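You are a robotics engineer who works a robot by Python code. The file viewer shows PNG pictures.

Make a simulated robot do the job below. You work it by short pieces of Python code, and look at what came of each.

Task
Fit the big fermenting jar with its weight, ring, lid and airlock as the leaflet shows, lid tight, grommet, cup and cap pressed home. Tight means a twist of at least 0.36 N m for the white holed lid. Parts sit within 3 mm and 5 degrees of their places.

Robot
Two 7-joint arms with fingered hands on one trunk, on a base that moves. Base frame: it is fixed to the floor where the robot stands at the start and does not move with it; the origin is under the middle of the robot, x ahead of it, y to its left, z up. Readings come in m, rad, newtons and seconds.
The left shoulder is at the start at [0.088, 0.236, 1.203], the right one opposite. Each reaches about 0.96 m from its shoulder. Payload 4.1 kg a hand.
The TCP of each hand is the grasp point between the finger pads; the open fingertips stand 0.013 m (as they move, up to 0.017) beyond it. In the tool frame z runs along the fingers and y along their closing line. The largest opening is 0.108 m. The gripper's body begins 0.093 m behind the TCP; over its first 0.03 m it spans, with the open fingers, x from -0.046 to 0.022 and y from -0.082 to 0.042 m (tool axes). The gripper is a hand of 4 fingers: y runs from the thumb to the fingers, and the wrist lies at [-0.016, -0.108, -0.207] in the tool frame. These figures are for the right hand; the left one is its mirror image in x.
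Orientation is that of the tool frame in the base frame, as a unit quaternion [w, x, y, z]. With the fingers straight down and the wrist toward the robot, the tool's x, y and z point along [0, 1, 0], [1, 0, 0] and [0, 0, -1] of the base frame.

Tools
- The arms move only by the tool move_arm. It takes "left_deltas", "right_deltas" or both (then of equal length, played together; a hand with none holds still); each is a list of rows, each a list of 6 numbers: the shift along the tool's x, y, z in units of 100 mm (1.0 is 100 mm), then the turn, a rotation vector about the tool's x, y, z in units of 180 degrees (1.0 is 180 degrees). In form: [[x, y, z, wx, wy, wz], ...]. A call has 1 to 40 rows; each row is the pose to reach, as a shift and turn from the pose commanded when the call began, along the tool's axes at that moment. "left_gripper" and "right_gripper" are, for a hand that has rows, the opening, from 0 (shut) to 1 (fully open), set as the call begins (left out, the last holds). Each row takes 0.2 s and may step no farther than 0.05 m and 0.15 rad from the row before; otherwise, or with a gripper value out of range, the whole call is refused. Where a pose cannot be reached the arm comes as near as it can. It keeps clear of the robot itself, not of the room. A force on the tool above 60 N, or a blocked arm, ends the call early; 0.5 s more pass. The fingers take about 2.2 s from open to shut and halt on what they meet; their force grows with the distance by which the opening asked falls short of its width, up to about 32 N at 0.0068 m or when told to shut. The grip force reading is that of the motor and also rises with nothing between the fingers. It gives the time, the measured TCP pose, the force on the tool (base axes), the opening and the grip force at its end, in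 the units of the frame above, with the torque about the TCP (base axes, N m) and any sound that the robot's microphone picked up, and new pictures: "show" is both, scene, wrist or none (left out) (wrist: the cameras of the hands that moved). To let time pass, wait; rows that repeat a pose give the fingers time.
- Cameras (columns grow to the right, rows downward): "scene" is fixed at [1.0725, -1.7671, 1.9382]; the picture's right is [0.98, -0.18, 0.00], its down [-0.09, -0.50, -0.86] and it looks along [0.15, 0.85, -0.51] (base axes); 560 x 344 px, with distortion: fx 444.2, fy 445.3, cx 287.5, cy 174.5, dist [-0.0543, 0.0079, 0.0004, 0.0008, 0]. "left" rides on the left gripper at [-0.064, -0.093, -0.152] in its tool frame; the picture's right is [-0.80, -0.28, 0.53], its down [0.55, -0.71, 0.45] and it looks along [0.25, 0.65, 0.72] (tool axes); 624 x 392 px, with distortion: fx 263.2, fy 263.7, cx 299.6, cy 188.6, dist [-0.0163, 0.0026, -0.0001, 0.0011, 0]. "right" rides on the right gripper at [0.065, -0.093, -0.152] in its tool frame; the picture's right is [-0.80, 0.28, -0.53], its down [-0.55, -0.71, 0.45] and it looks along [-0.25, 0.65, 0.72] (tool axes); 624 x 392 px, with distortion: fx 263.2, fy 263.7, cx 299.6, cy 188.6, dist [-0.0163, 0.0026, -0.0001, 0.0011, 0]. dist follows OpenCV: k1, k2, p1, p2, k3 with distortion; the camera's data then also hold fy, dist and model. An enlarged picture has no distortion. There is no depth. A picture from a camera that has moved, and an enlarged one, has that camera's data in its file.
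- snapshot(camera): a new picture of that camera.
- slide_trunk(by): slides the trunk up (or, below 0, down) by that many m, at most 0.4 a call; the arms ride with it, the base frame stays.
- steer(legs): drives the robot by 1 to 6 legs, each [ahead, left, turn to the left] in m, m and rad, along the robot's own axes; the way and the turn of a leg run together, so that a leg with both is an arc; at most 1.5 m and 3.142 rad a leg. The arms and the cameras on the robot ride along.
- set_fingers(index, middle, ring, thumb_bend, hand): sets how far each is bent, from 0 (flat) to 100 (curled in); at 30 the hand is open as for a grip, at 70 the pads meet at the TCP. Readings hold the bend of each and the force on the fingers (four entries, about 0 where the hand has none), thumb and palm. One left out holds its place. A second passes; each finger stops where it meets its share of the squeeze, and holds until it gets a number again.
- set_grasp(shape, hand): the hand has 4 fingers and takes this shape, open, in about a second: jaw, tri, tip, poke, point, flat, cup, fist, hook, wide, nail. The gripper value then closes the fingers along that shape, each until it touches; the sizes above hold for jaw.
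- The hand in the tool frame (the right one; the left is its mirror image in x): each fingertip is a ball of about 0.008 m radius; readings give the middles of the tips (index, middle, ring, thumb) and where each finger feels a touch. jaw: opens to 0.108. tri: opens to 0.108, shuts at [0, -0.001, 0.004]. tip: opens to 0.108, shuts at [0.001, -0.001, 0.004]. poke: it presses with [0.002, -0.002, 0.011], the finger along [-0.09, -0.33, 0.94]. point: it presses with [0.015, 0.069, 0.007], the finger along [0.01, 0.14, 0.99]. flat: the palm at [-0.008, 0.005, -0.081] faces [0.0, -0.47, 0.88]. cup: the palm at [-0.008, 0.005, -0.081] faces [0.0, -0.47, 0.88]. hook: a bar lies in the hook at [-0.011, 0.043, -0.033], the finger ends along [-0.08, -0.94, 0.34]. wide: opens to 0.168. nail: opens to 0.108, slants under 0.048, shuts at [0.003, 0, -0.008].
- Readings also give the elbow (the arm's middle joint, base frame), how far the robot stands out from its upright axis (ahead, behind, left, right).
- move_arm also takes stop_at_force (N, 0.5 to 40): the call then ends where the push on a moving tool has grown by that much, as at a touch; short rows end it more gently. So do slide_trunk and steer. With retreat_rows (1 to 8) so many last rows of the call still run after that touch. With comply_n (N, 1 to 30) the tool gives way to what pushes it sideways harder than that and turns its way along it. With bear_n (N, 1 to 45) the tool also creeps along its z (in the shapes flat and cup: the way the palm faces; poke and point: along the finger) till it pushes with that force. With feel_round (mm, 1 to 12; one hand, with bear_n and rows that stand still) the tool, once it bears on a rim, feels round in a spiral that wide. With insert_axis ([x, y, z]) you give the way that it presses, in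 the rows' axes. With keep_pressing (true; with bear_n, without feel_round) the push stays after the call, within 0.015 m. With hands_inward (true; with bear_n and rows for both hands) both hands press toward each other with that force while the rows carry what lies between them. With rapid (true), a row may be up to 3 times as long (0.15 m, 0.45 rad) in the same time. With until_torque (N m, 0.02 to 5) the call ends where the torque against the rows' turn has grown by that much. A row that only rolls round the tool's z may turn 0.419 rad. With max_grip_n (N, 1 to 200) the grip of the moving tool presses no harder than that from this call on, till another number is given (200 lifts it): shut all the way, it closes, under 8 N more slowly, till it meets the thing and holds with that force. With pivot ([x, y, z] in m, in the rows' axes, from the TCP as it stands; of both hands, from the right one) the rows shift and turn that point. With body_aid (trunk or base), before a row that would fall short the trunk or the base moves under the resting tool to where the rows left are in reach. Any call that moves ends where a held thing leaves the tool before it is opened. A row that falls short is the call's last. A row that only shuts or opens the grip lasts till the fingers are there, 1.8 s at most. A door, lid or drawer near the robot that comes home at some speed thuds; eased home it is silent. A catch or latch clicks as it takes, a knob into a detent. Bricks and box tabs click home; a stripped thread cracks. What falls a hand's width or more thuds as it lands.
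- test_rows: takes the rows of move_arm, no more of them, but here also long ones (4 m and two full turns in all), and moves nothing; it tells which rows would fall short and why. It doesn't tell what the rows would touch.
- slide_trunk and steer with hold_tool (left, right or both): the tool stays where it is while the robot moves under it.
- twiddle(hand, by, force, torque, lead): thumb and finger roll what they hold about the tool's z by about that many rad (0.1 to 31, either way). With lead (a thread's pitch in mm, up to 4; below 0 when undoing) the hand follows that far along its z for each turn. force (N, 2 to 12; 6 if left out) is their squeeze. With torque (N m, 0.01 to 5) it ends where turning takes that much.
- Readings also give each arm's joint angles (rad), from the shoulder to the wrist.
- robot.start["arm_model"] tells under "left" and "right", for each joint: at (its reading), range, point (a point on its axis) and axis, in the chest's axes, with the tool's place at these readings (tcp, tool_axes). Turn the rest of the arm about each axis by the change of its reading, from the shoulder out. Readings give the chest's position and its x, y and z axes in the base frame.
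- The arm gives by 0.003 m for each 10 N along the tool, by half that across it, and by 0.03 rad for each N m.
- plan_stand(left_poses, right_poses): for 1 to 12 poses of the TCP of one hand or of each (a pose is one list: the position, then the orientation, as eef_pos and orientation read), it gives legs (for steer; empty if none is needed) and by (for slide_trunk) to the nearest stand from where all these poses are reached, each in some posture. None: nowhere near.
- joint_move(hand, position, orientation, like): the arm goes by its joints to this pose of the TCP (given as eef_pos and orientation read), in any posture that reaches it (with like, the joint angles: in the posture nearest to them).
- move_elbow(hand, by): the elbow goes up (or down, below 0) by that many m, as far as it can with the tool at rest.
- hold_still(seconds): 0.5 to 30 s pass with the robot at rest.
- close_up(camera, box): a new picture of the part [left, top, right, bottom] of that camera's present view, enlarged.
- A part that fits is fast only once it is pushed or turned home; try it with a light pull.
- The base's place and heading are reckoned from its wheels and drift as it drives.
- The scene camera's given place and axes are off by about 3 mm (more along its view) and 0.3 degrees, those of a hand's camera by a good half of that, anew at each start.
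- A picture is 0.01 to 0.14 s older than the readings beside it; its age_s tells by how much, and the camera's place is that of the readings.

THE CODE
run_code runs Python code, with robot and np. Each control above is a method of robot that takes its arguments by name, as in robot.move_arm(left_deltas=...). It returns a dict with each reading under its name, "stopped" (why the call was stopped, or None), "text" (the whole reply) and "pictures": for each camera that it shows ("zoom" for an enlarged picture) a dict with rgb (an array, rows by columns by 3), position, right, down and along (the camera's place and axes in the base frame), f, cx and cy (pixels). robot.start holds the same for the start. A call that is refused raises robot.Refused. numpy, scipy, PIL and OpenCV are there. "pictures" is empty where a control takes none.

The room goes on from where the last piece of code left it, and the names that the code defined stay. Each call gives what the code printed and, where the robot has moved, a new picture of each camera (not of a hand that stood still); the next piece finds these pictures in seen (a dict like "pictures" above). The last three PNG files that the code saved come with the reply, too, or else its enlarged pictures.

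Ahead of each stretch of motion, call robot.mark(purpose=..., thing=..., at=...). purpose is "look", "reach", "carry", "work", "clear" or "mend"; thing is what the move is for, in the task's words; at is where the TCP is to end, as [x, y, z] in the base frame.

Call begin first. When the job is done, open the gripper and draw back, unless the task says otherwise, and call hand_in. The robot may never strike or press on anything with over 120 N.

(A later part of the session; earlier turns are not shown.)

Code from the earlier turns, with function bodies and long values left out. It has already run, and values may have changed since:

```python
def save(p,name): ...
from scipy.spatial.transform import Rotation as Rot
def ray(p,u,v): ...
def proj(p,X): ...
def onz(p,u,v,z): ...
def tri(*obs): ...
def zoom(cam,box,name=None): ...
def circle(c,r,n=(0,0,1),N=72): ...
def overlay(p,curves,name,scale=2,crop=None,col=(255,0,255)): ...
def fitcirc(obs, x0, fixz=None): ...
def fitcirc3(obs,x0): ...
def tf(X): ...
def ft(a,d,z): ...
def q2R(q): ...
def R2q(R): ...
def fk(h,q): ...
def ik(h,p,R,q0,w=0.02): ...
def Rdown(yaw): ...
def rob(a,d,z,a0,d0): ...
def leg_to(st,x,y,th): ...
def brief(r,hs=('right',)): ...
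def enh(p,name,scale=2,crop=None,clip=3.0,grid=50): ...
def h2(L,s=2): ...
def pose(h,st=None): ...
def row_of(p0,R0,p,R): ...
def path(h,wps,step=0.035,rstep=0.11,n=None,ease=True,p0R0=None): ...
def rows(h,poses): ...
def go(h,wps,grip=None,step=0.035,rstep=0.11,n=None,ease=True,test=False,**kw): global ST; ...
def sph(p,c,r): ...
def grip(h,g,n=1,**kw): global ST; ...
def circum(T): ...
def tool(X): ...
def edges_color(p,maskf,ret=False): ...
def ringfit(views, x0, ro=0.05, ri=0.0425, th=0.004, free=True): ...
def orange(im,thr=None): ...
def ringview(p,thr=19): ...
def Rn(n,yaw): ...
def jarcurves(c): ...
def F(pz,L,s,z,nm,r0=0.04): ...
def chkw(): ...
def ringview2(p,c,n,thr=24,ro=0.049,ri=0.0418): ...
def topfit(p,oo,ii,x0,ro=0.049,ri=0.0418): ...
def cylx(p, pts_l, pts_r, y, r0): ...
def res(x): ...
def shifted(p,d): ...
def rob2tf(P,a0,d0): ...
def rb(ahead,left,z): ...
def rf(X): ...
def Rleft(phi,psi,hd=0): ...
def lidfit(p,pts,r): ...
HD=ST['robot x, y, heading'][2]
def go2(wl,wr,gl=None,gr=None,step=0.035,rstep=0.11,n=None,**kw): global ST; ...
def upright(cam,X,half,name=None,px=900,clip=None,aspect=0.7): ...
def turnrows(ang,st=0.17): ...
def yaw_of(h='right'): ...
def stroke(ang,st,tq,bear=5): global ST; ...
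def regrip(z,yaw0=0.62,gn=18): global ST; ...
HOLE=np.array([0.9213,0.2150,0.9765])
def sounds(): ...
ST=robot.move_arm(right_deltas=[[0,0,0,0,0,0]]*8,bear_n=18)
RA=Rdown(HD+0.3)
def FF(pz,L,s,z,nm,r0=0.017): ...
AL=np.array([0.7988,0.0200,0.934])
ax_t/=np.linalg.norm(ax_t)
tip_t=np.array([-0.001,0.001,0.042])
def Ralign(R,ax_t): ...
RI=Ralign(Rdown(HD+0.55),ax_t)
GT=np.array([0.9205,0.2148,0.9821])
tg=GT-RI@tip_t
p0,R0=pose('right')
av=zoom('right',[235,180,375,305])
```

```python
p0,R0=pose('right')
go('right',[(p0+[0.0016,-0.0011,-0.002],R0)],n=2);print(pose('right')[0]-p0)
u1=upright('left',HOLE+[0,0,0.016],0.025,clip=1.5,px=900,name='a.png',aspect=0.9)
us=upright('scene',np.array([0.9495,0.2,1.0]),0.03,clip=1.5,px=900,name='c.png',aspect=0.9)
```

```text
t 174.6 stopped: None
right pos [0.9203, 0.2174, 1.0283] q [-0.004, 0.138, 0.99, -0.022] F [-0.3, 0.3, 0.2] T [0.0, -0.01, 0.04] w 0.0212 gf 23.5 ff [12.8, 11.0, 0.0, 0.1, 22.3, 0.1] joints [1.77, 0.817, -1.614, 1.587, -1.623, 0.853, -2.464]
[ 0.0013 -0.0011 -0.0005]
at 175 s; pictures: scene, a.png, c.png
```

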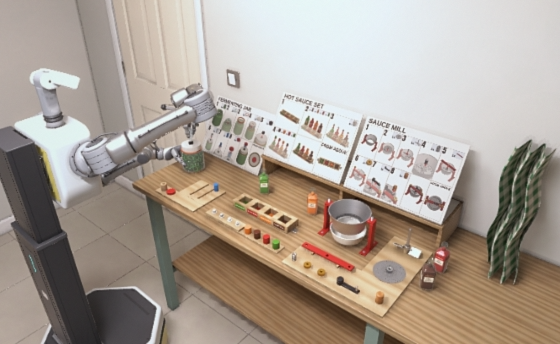

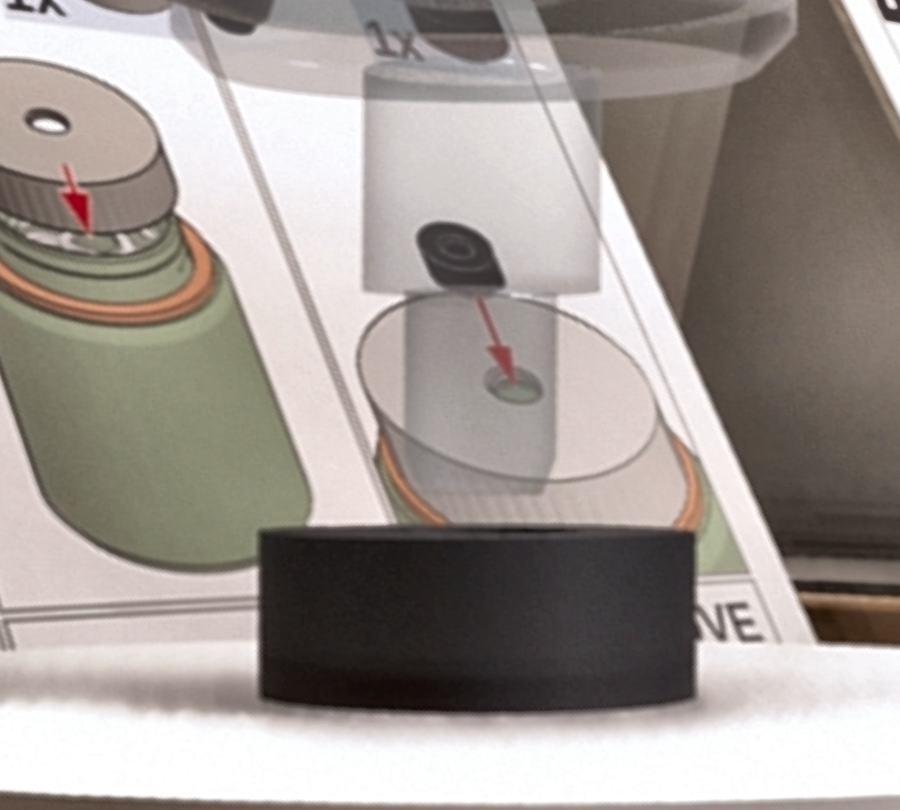

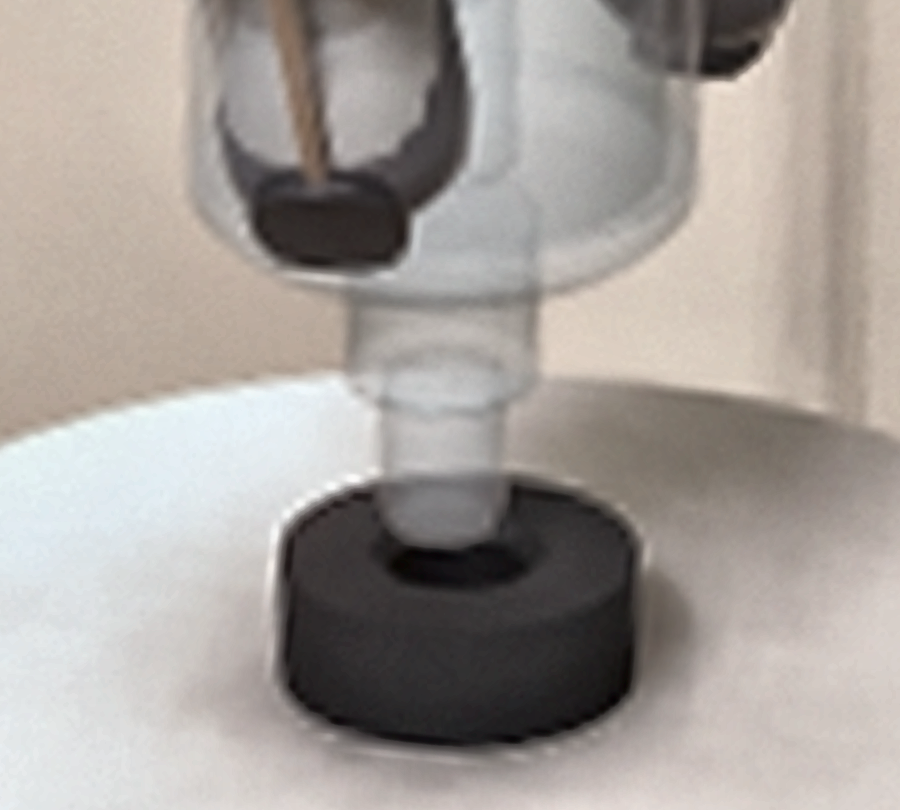

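```python
robot.mark(purpose='work',thing='airlock',at=[0.921,0.217,1.015])
p0,R0=pose('right');c=p0+[0.0009,0,0]
go('right',[(c-[0,0,0.0015],R0),(c-[0,0,0.019],R0)],step=0.0025,ease=False,stop_at_force=14);print(pose('right')[0]-p0);sounds()
u1=upright('left',HOLE+[0,0,0.016],0.025,clip=1.5,px=900,name='a.png',aspect=0.9)
us=upright('scene',np.array([0.9495,0.2,1.0]),0.04,clip=1.5,px=900,name='c.png',aspect=0.9)
```

```text
t 176.7 stopped: None
right pos [0.9227, 0.2168, 1.0148] q [-0.004, 0.14, 0.99, -0.022] F [1.2, 2.9, 9.8] T [0.02, -0.08, -0.08] w 0.0215 gf 23.9 ff [15.6, 16.3, 0.0, 0.0, 23.0, 0.0] joints [1.751, 0.81, -1.621, 1.587, -1.651, 0.836, -2.449]
[ 0.0024 -0.0006 -0.0135]
>> heard: snap
at 177 s; pictures: scene, right, a.png, c.png
```

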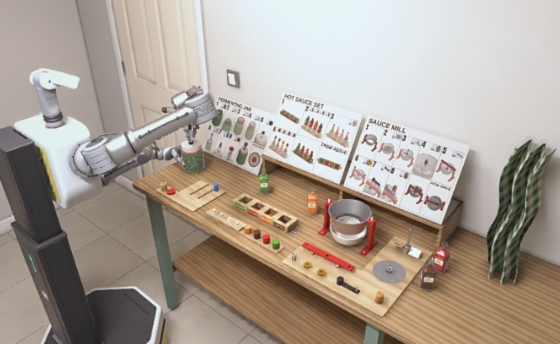

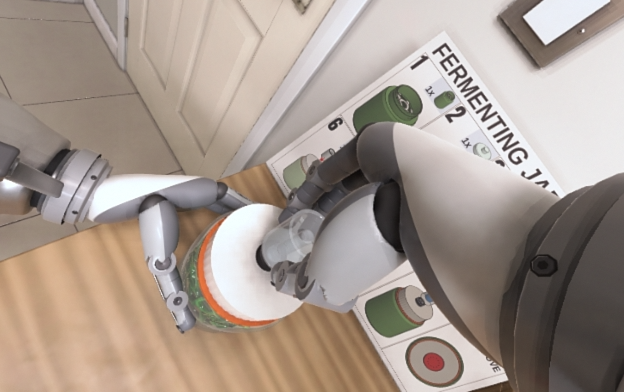

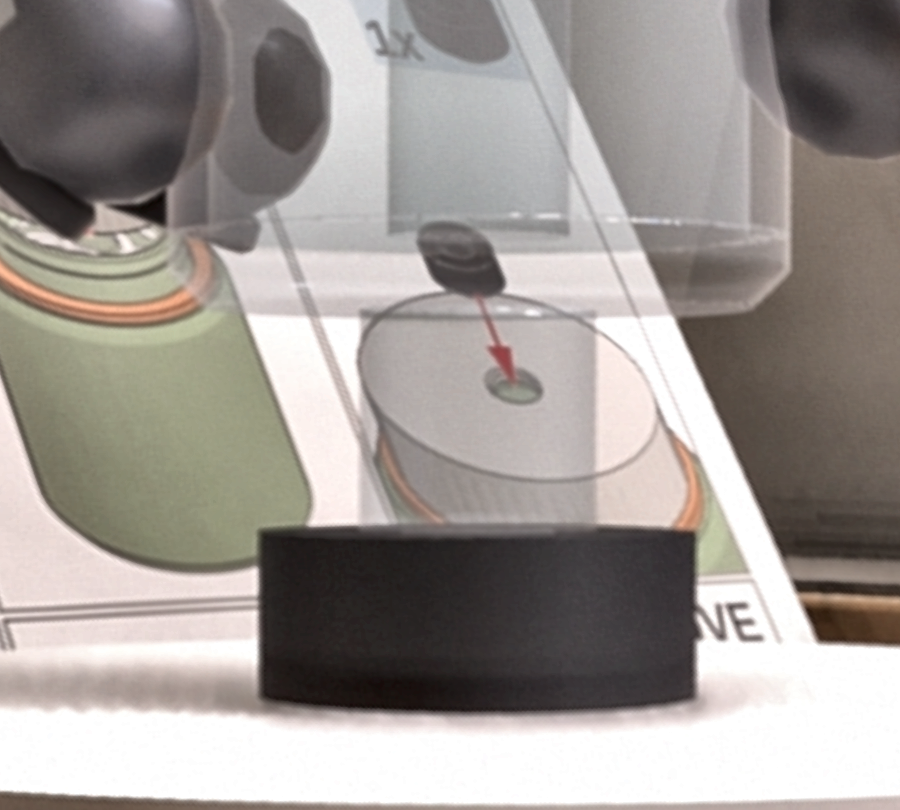

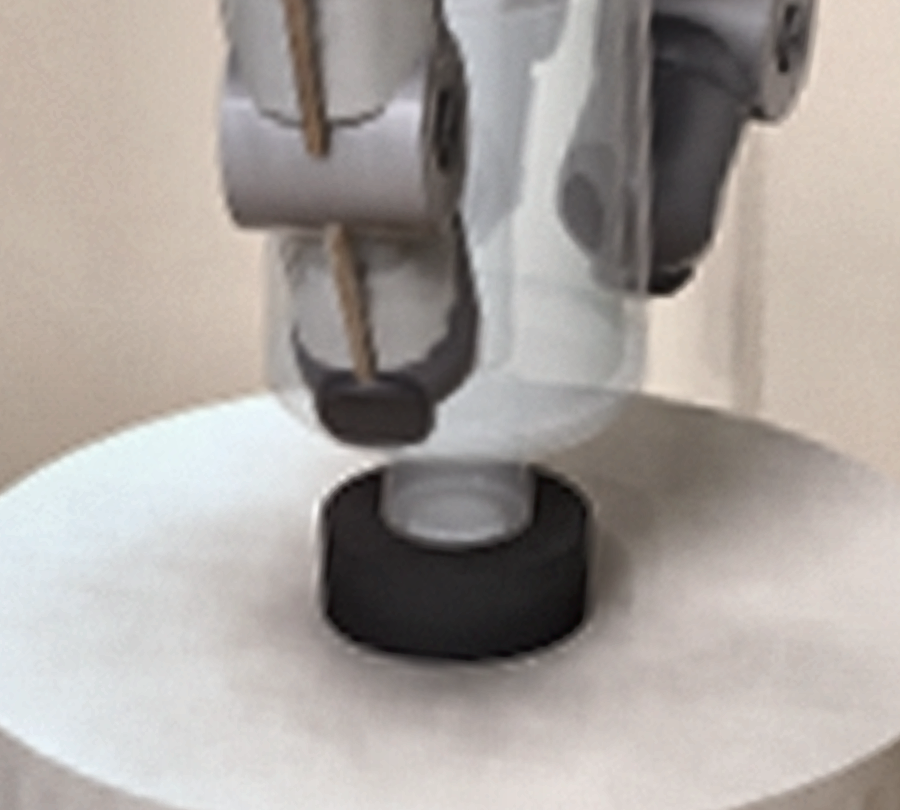

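```python
def upby(dz,n=2,**kw):
    global ST
    p0,R0=pose('right');ST=robot.move_arm(right_deltas=[row_of(p0,R0,p0+[0,0,dz*(i+1)/n],R0) for i in range(n)]+[row_of(p0,R0,p0+[0,0,dz],R0)]*kw.pop('hold',0),**kw);brief(ST);sounds()
upby(0.0045)
upby(0.004,n=5,hold=2,stop_at_force=2.5)
u1=upright('left',HOLE+[0,0,0.016],0.025,clip=1.5,px=900,name='a.png',aspect=0.9)
```

```text
t 177.6 stopped: None
right pos [0.9225, 0.2167, 1.0152] q [-0.003, 0.139, 0.99, -0.023] F [2.6, 3.3, 2.2] T [0.07, -0.07, -0.04] w 0.0212 gf 23.8 ff [15.5, 15.7, 0.0, 0.0, 21.7, 0.0] joints [1.752, 0.812, -1.62, 1.588, -1.649, 0.838, -2.45]
t 179.0 stopped: stopped in row 5 (right hand): the force on the tool changed by as much as was asked; the commanded pose now lies on the row's line, as far along as the tool got
right pos [0.9231, 0.2163, 1.017] q [-0.003, 0.138, 0.99, -0.023] F [1.1, 1.4, 2.5] T [0.04, -0.04, -0.04] w 0.0211 gf 23.9 ff [14.1, 13.9, 0.0, 0.1, 21.9, 0.0] joints [1.752, 0.812, -1.62, 1.588, -1.648, 0.84, -2.452]
>> heard: pop
at 179 s; pictures: scene, a.png
```

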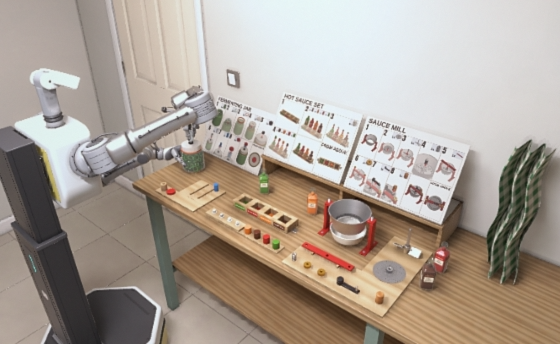

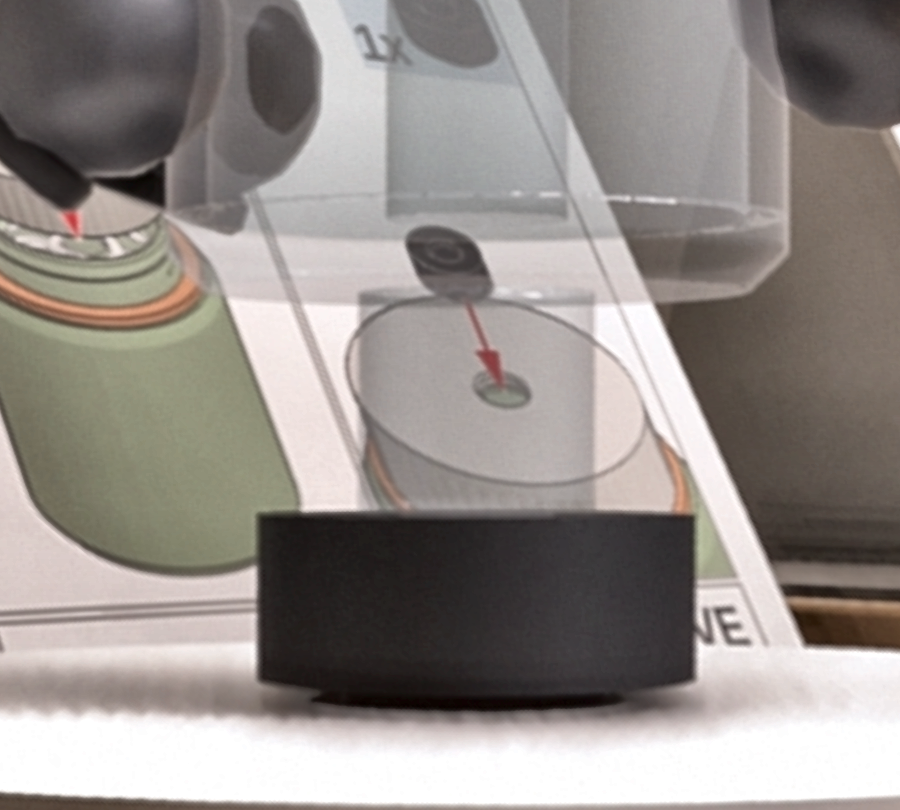

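```python
robot.mark(purpose='mend',thing='grommet',at=[0.9225,0.2165,1.014])
upby(0.0075,n=4,stop_at_force=8)
u1=upright('left',HOLE+[0,0,0.03],0.04,clip=1.5,px=1000,name='a.png',aspect=1.0)
us=upright('scene',np.array([0.9495,0.2,1.005]),0.055,clip=1.5,px=1000,name='c.png',aspect=0.95)
```

```text
t 180.3 stopped: None
right pos [0.9217, 0.2172, 1.0225] q [-0.004, 0.139, 0.99, -0.023] F [0.4, -0.2, -1.0] T [0.01, 0.01, 0.01] w 0.0211 gf 23.9 ff [13.7, 12.3, 0.0, 0.0, 22.0, 0.0] joints [1.759, 0.815, -1.613, 1.585, -1.634, 0.85, -2.463]
at 180 s; pictures: scene, right, a.png, c.png
```

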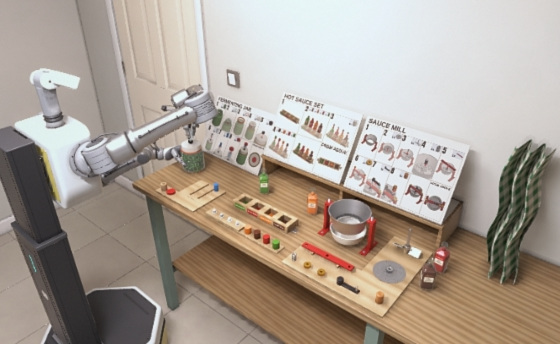

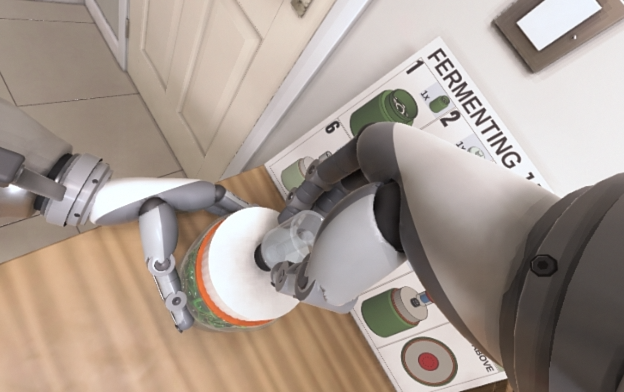

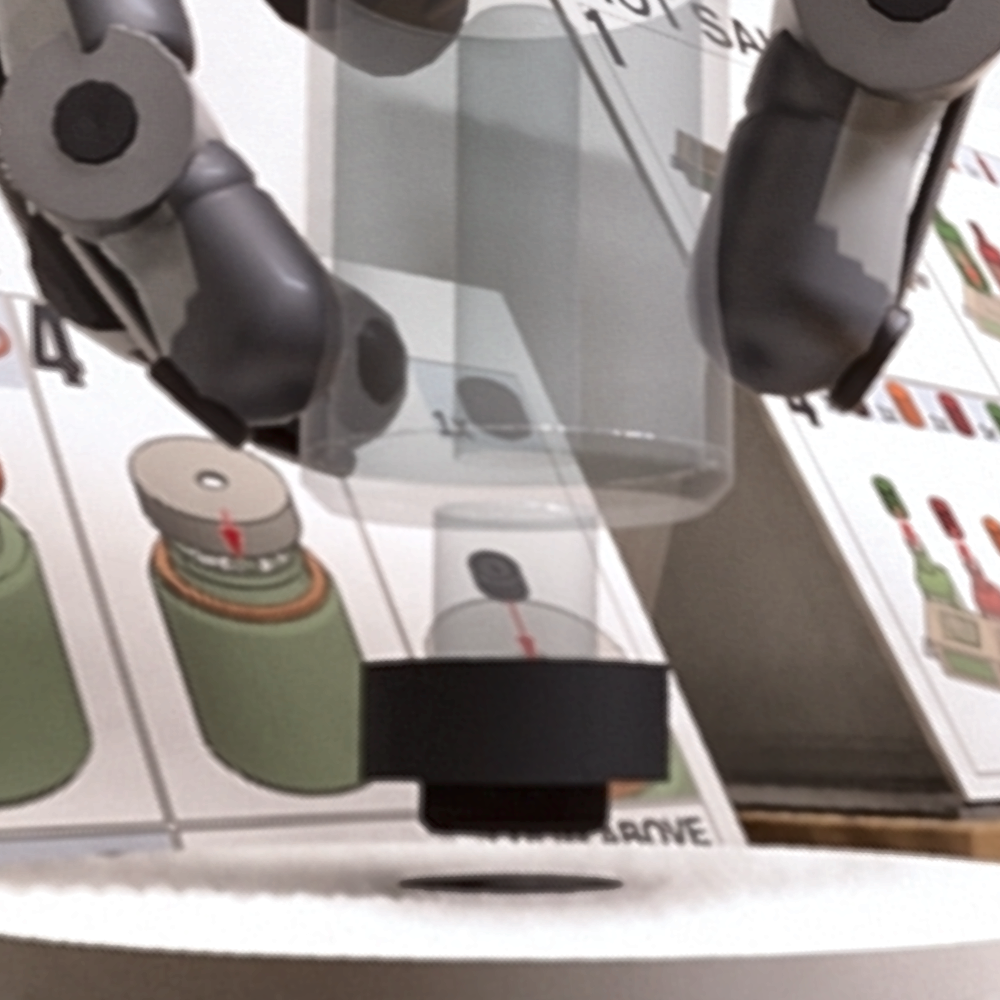

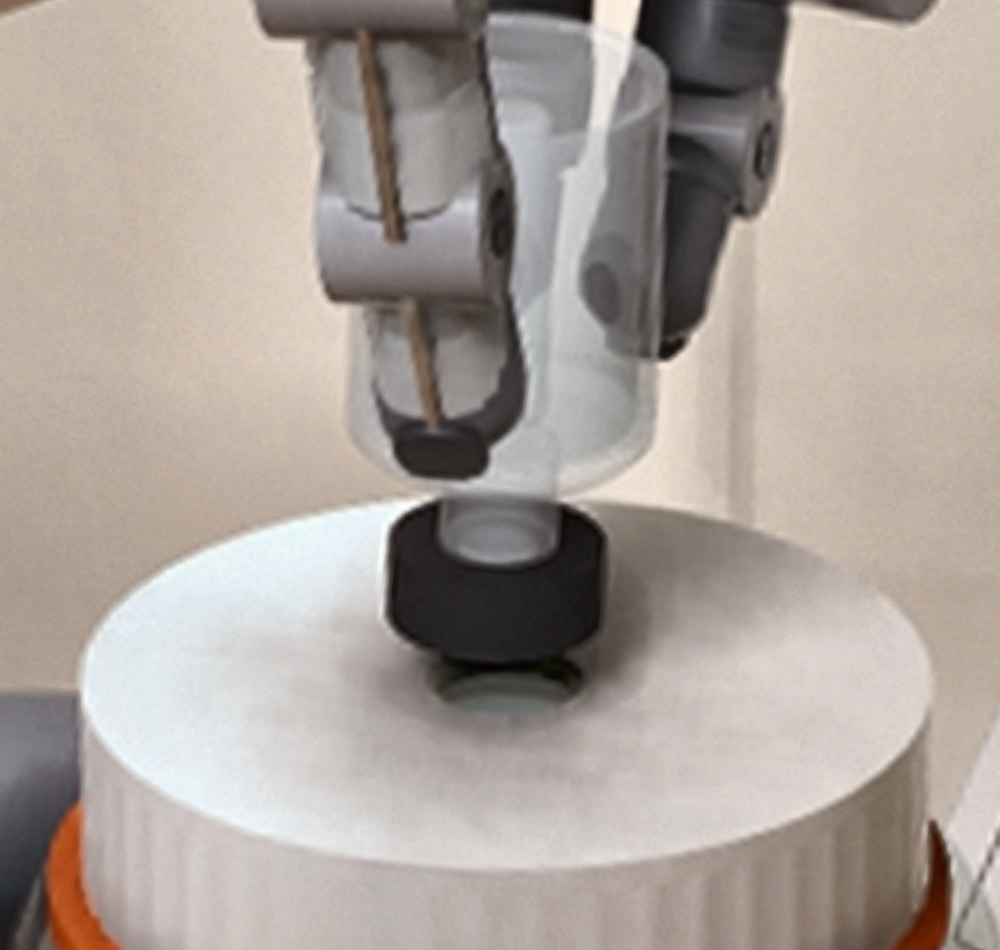

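```python
p0,R0=pose('right');pv=p0+[0,0,-0.044]
Rc=Rot.from_rotvec([0,-0.023,0]).as_matrix()
p1=pv+Rc@(p0-pv)+[0.0004,0.0003,0]
go('right',[(p1-[0,0,0.002],Rc@R0),(p1-[0,0,0.0055],Rc@R0)],n=4,stop_at_force=5)
u1=upright('left',HOLE+[0,0,0.03],0.04,clip=1.5,px=1000,name='a.png',aspect=1.0)
us=upright('scene',np.array([0.9495,0.2,1.005]),0.055,clip=1.5,px=1000,name='c.png',aspect=0.95)
```

```text
t 181.6 stopped: None
right pos [0.9219, 0.2165, 1.0184] q [0.007, 0.139, 0.99, -0.023] F [0.4, 1.4, 0.3] T [0.01, -0.05, -0.02] w 0.021 gf 24.3 ff [13.5, 13.1, 0.1, 0.0, 21.5, 0.0] joints [1.765, 0.803, -1.623, 1.593, -1.665, 0.853, -2.436]
at 182 s; pictures: scene, right, a.png, c.png
```

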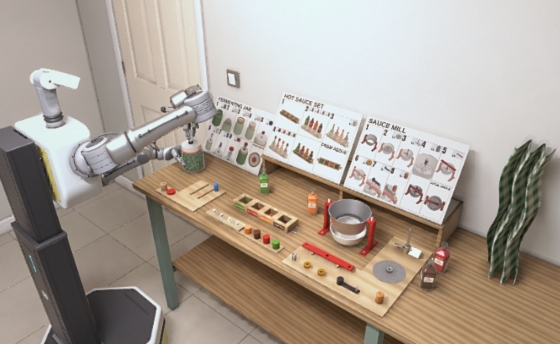

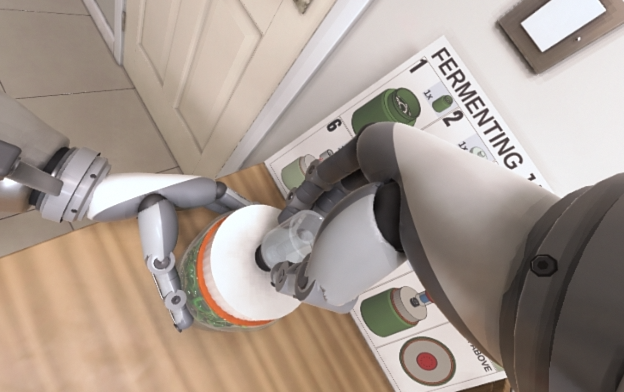

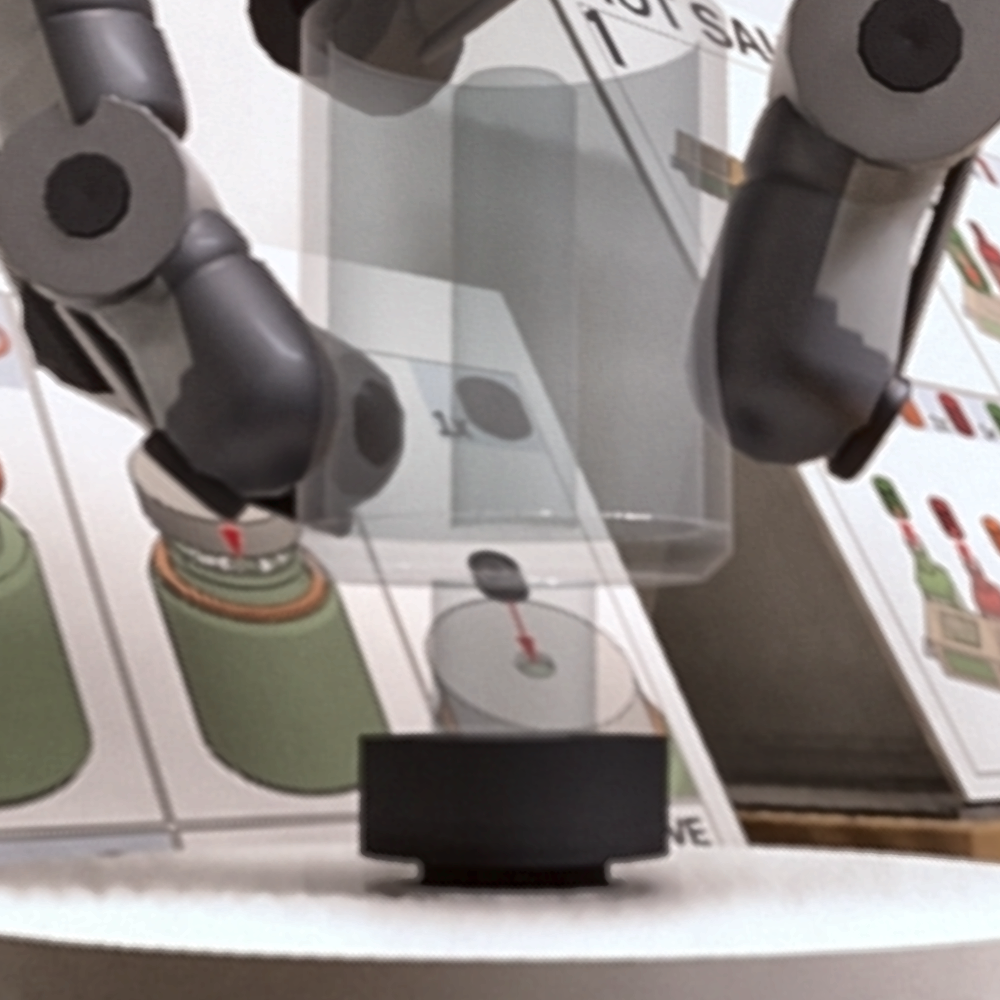

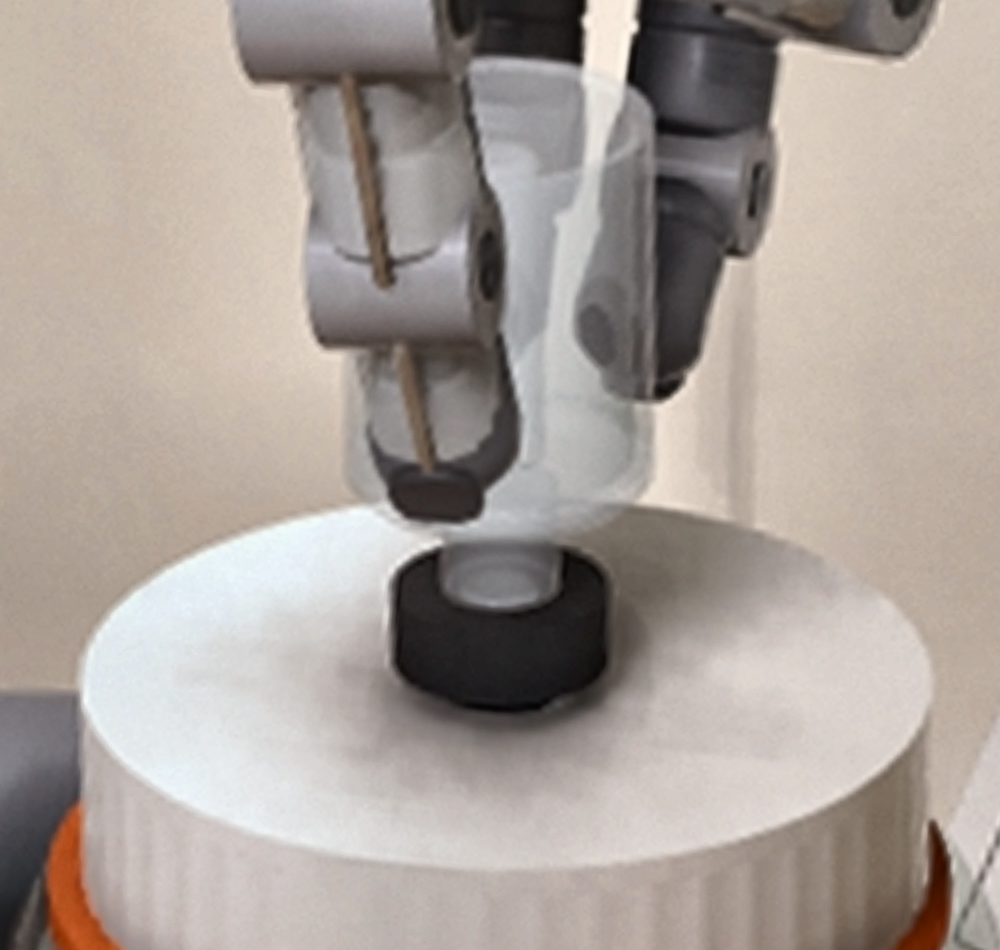

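```python
p0,R0=pose('right');r0=row_of(p0,R0,p0+[0.0006,0.0002,0],R0)
ST=robot.move_arm(right_deltas=[r0]*8,bear_n=18);brief(ST);sounds()
u1=upright('left',HOLE+[0,0,0.016],0.025,clip=1.5,px=900,name='a.png',aspect=0.9)
r=robot.hold_still(seconds=0.5);ST=r;brief(ST);sounds()
```

```text
t 183.7 stopped: None
right pos [0.9206, 0.217, 1.0133] q [0.006, 0.138, 0.99, -0.021] F [0.0, -0.4, 18.1] T [-0.07, 0.01, 0.07] w 0.0221 gf 24.2 ff [12.8, 11.1, 0.1, 0.1, 24.3, 0.0] joints [1.754, 0.801, -1.623, 1.59, -1.674, 0.843, -2.435]
>> left_mean force: [-0.12, 2.0, 0.06]
>> right_mean force: [0.88, -0.28, 16.54]
t 184.2 stopped: None
right pos [0.9206, 0.217, 1.0133] q [0.006, 0.138, 0.99, -0.021] F [0.8, -0.6, 17.9] T [-0.05, 0.02, 0.05] w 0.0221 gf 23.6 ff [12.9, 11.2, 0.0, 0.0, 24.2, 0.1] joints [1.754, 0.801, -1.623, 1.59, -1.674, 0.843, -2.435]
>> left_mean force: [0.0, 1.91, -0.27]
>> right_mean force: [1.24, -0.44, 18.39]
at 184 s; pictures: scene, right, a.png
```

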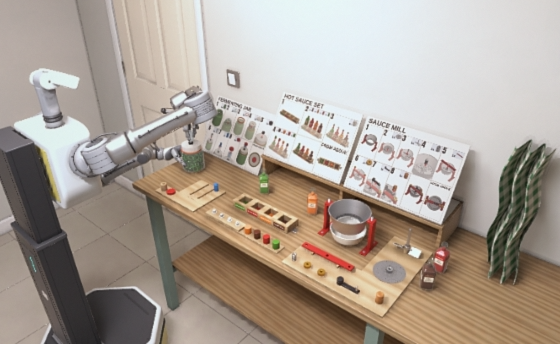

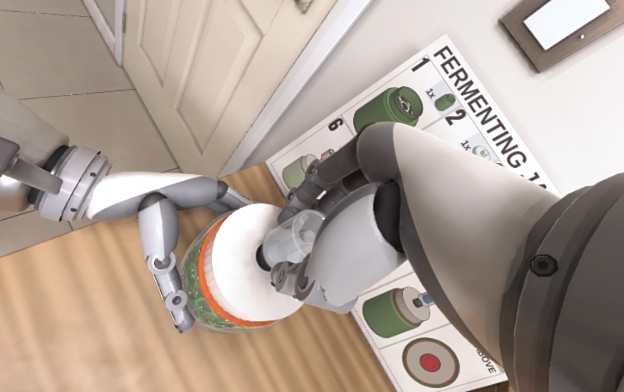

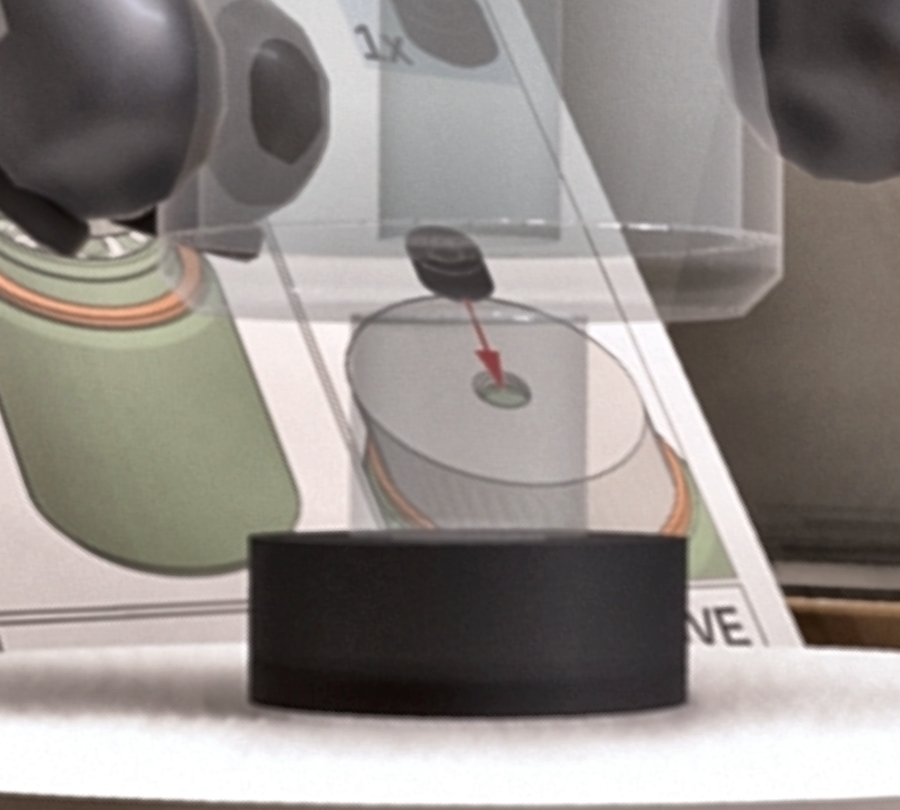

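```python
upby(0.006,n=3,hold=2);print(ST['text'].split('\n')[-3:])
u1=upright('left',HOLE+[0,0,0.016],0.025,clip=1.5,px=900,name='a.png',aspect=0.9)
```

```text
t 185.7 stopped: None
right pos [0.9215, 0.2176, 1.0146] q [0.006, 0.138, 0.99, -0.022] F [-0.5, -0.4, 6.8] T [-0.04, 0.04, 0.03] w 0.022 gf 24.1 ff [12.4, 10.3, 0.0, 0.0, 23.4, 0.0] joints [1.758, 0.801, -1.621, 1.59, -1.669, 0.848, -2.438]
>> left_mean force: [-1.04, 0.71, 0.08]
>> right_mean force: [0.28, -0.56, 6.73]
['stands out: [0.717, 0.289, 0.38, 0.441]', 'chest position: [0.4452, -0.2084, 1.1884]', 'chest axes: [[0.7402, 0.6724, -0.0035], [-0.6724, 0.7402, -0.0001], [0.0025, 0.0024, 1.0]]']
at 186 s; pictures: scene, a.png
```

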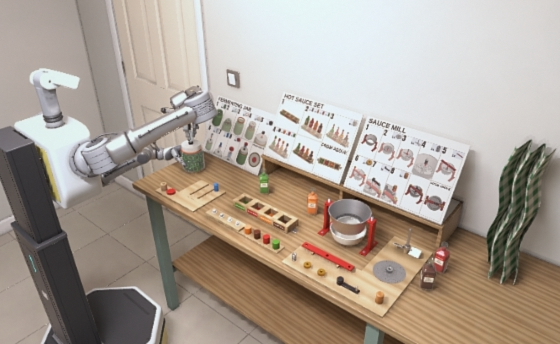

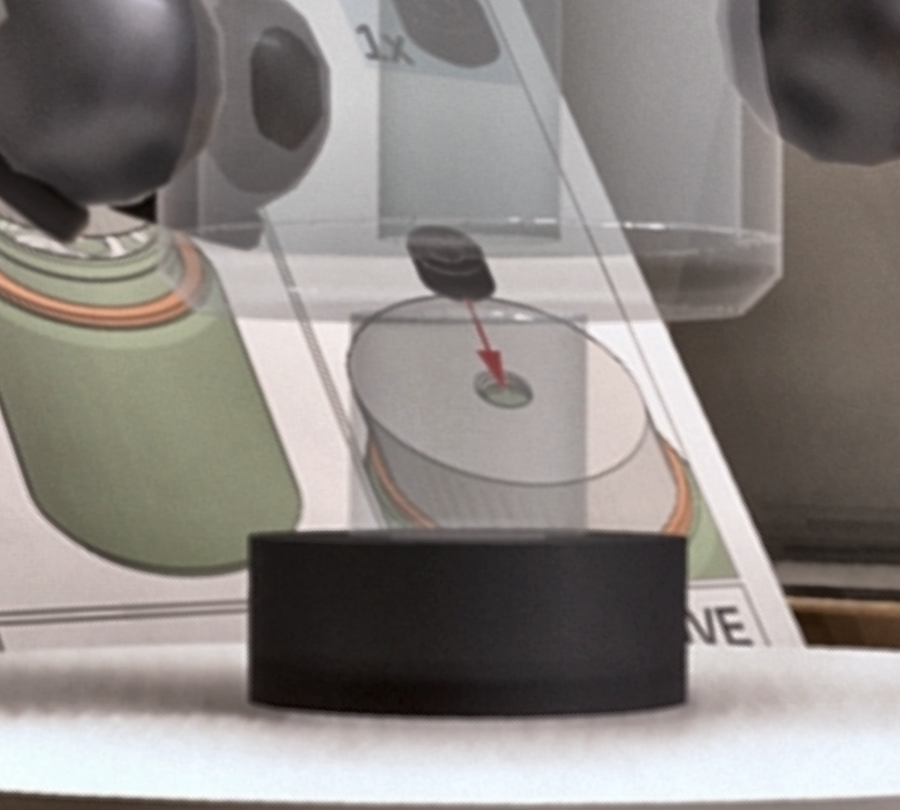

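```python
upby(0.0028,n=2,hold=2)
u1=upright('left',HOLE+[0,0,0.016],0.025,clip=1.5,px=900,name='a.png',aspect=0.9)
```

```text
t 187.0 stopped: None
right pos [0.9217, 0.2172, 1.015] q [0.007, 0.138, 0.99, -0.024] F [-0.7, -0.8, 2.8] T [-0.02, 0.06, -0.03] w 0.0219 gf 24.1 ff [12.6, 10.2, 0.0, 0.0, 23.1, 0.1] joints [1.758, 0.803, -1.621, 1.592, -1.669, 0.852, -2.436]
>> left_mean force: [-1.6, 0.38, 0.42]
>> right_mean force: [-0.56, 0.18, 2.3]
at 187 s; pictures: scene, a.png
```

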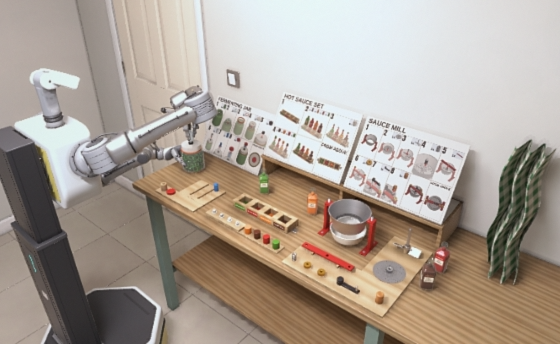

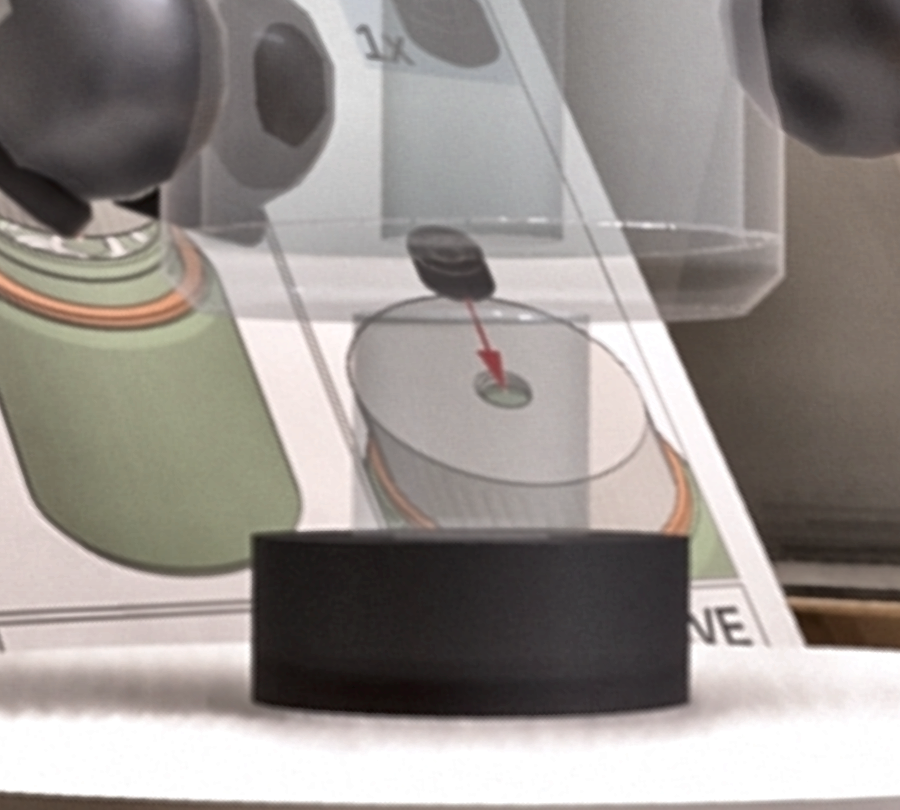

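```python
upby(0.0027,n=3,hold=3)
u1=upright('left',HOLE+[0,0,0.016],0.025,clip=1.5,px=900,name='a.png',aspect=0.9)
```

```text
t 188.7 stopped: None
right pos [0.9217, 0.2177, 1.0165] q [0.007, 0.138, 0.99, -0.024] F [-0.1, 0.2, -0.5] T [0.03, 0.04, -0.01] w 0.0218 gf 23.8 ff [12.3, 10.4, 0.1, 0.0, 22.4, 0.0] joints [1.761, 0.805, -1.621, 1.592, -1.667, 0.853, -2.436]
>> left_mean force: [-1.85, -0.24, -0.09]
>> right_mean force: [0.03, 0.12, 0.09]
at 189 s; pictures: scene, a.png
```

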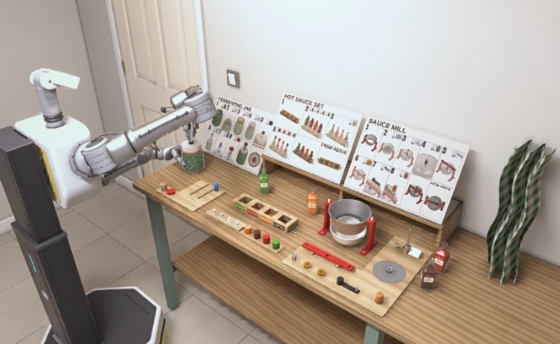

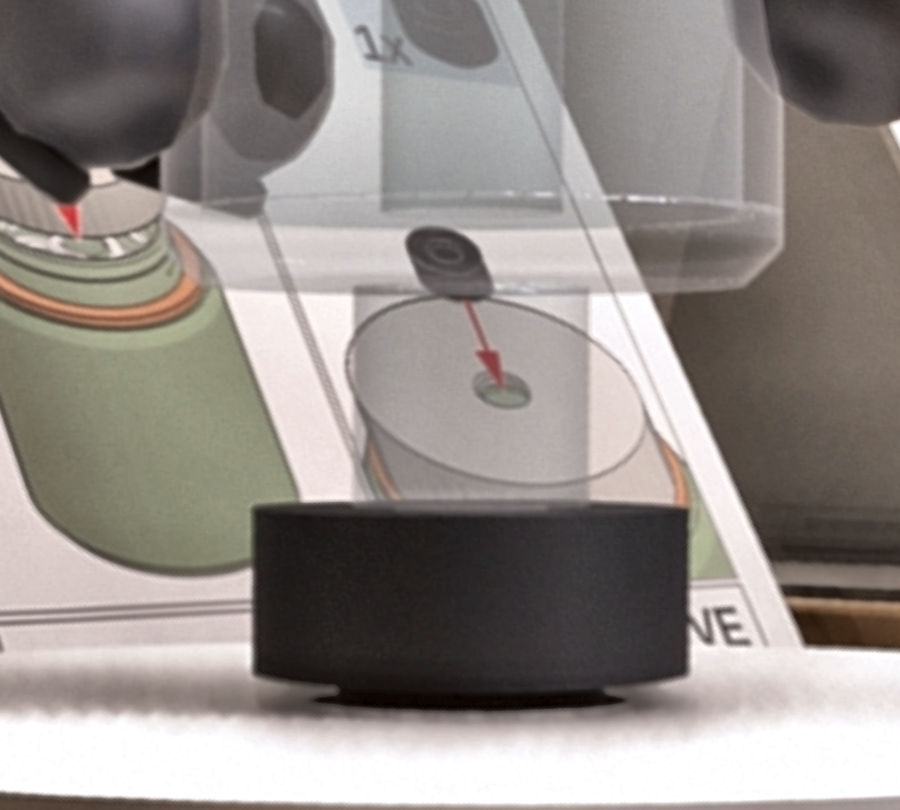

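```python
pS,RSeat=pose('right');pS=pS.copy()
go('right',[(pS+[0,0,0.032],RSeat)],n=4);sounds()
go('right',[(pS+[0.0006,-0.0003,0.006],RSeat)],n=5);sounds()
u1=upright('left',HOLE+[0,0,0.03],0.04,clip=1.5,px=1000,name='a.png',aspect=1.0)
us=upright('scene',np.array([0.9495,0.2,1.005]),0.055,clip=1.5,px=1000,name='c.png',aspect=0.95)
```

```text
t 190.0 stopped: None
right pos [0.9217, 0.2156, 1.0481] q [0.007, 0.138, 0.99, -0.024] F [0.7, 0.0, -0.2] T [0.03, -0.01, 0.0] w 0.0218 gf 23.8 ff [12.2, 10.3, 0.1, 0.0, 22.5, 0.1] joints [1.792, 0.826, -1.593, 1.587, -1.613, 0.895, -2.478]
t 191.5 stopped: None
right pos [0.9229, 0.2186, 1.0216] q [0.007, 0.138, 0.99, -0.024] F [-0.4, 0.4, 0.2] T [0.0, -0.03, 0.01] w 0.0219 gf 23.9 ff [12.4, 11.3, 0.0, 0.1, 22.8, 0.0] joints [1.761, 0.805, -1.607, 1.583, -1.658, 0.867, -2.45]
at 191 s; pictures: scene, right, a.png, c.png
```

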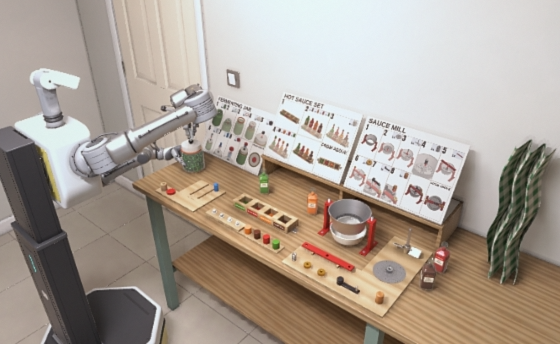

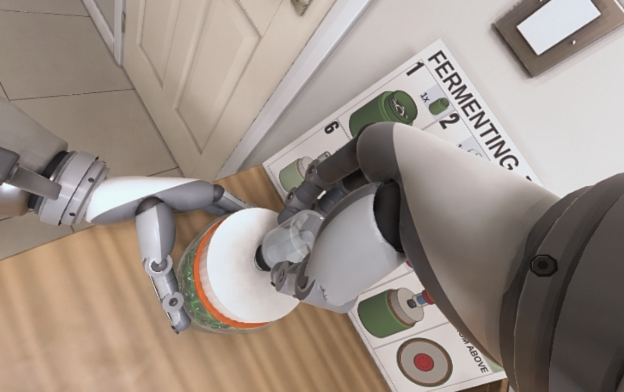

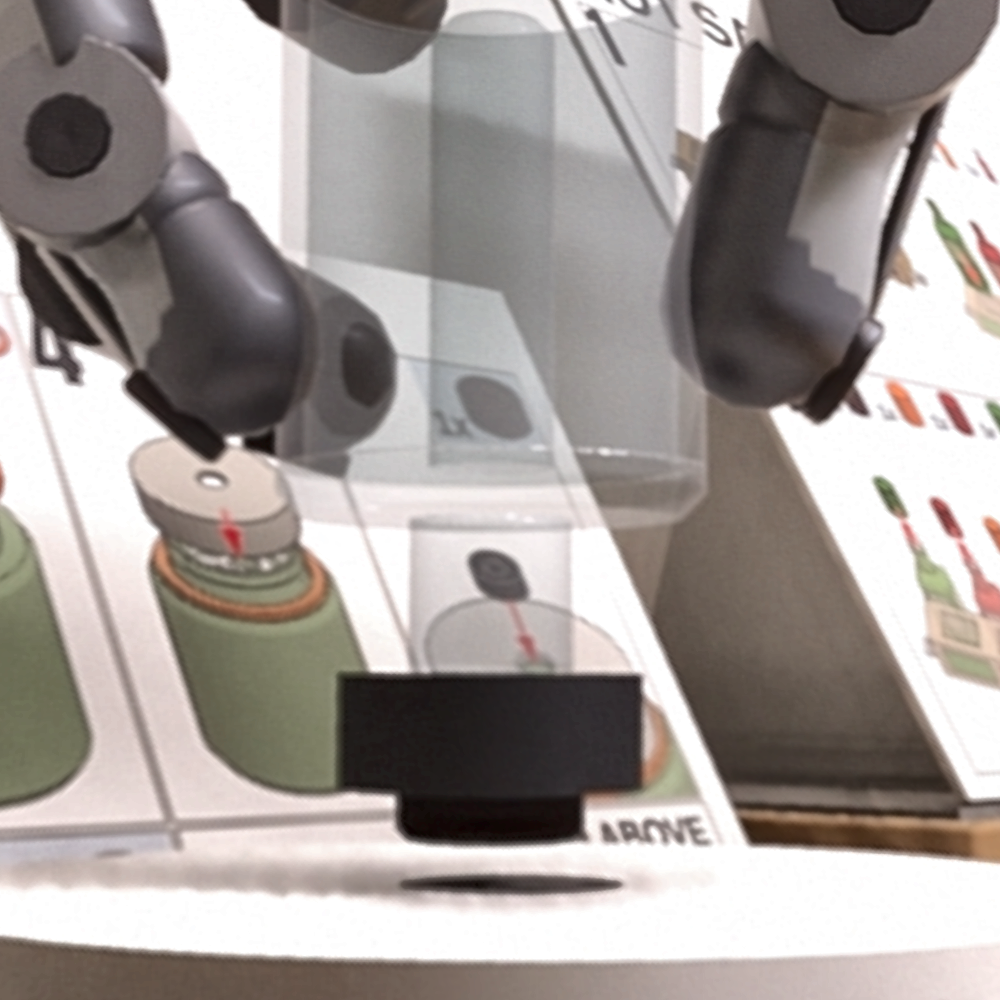

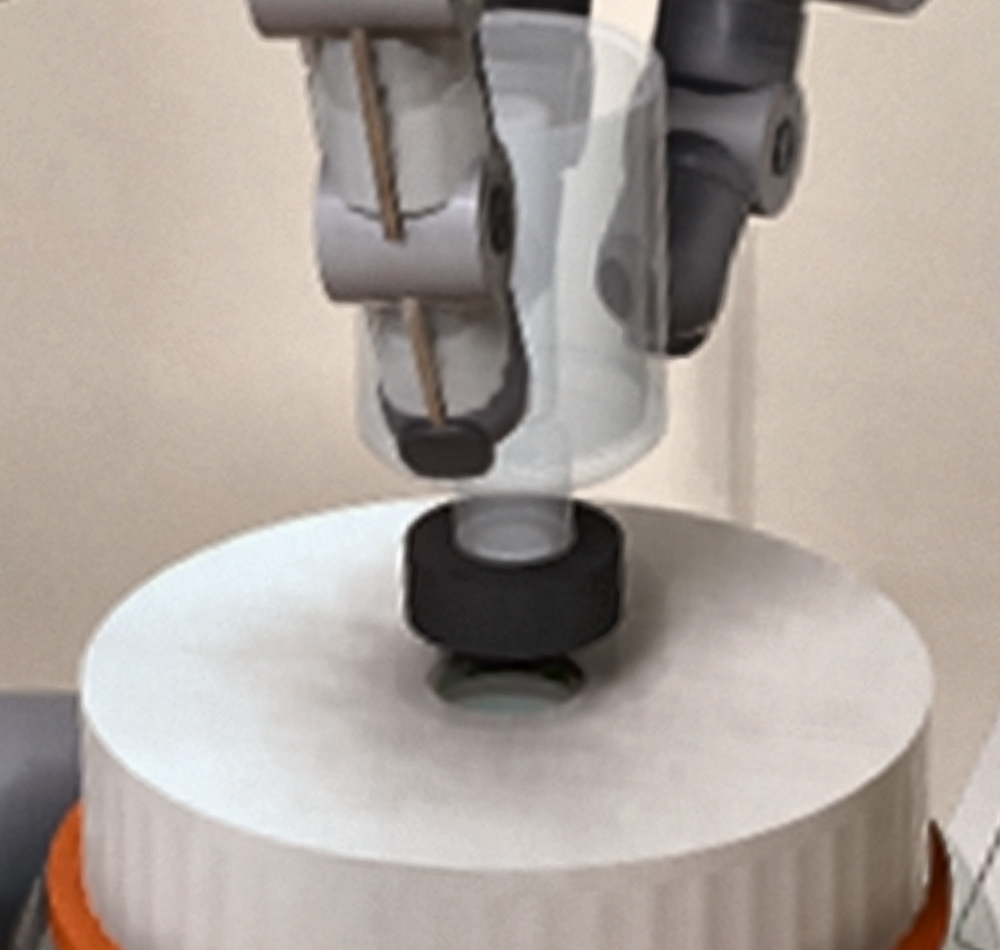

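```python
p0,R0=pose('right');c=p0+[-0.0007,-0.0014,0]
go('right',[(c-[0,0,0.001],R0),(c-[0,0,0.0052],R0)],n=5,stop_at_force=4);sounds();print(pose('right')[0]-p0)
u1=upright('left',HOLE+[0,0,0.016],0.025,clip=1.5,px=900,name='a.png',aspect=0.9)
us=upright('scene',np.array([0.9495,0.2,1.005]),0.055,clip=1.5,px=1000,name='c.png',aspect=0.95)
```

```text
t 193.0 stopped: None
right pos [0.922, 0.2169, 1.0172] q [0.007, 0.138, 0.99, -0.024] F [-0.3, 0.3, 0.5] T [0.01, 0.05, 0.04] w 0.0219 gf 23.8 ff [12.4, 11.3, 0.0, 0.0, 22.9, 0.1] joints [1.754, 0.805, -1.611, 1.59, -1.67, 0.86, -2.44]
[-0.0009 -0.0017 -0.0044]
at 193 s; pictures: scene, right, a.png, c.png
```

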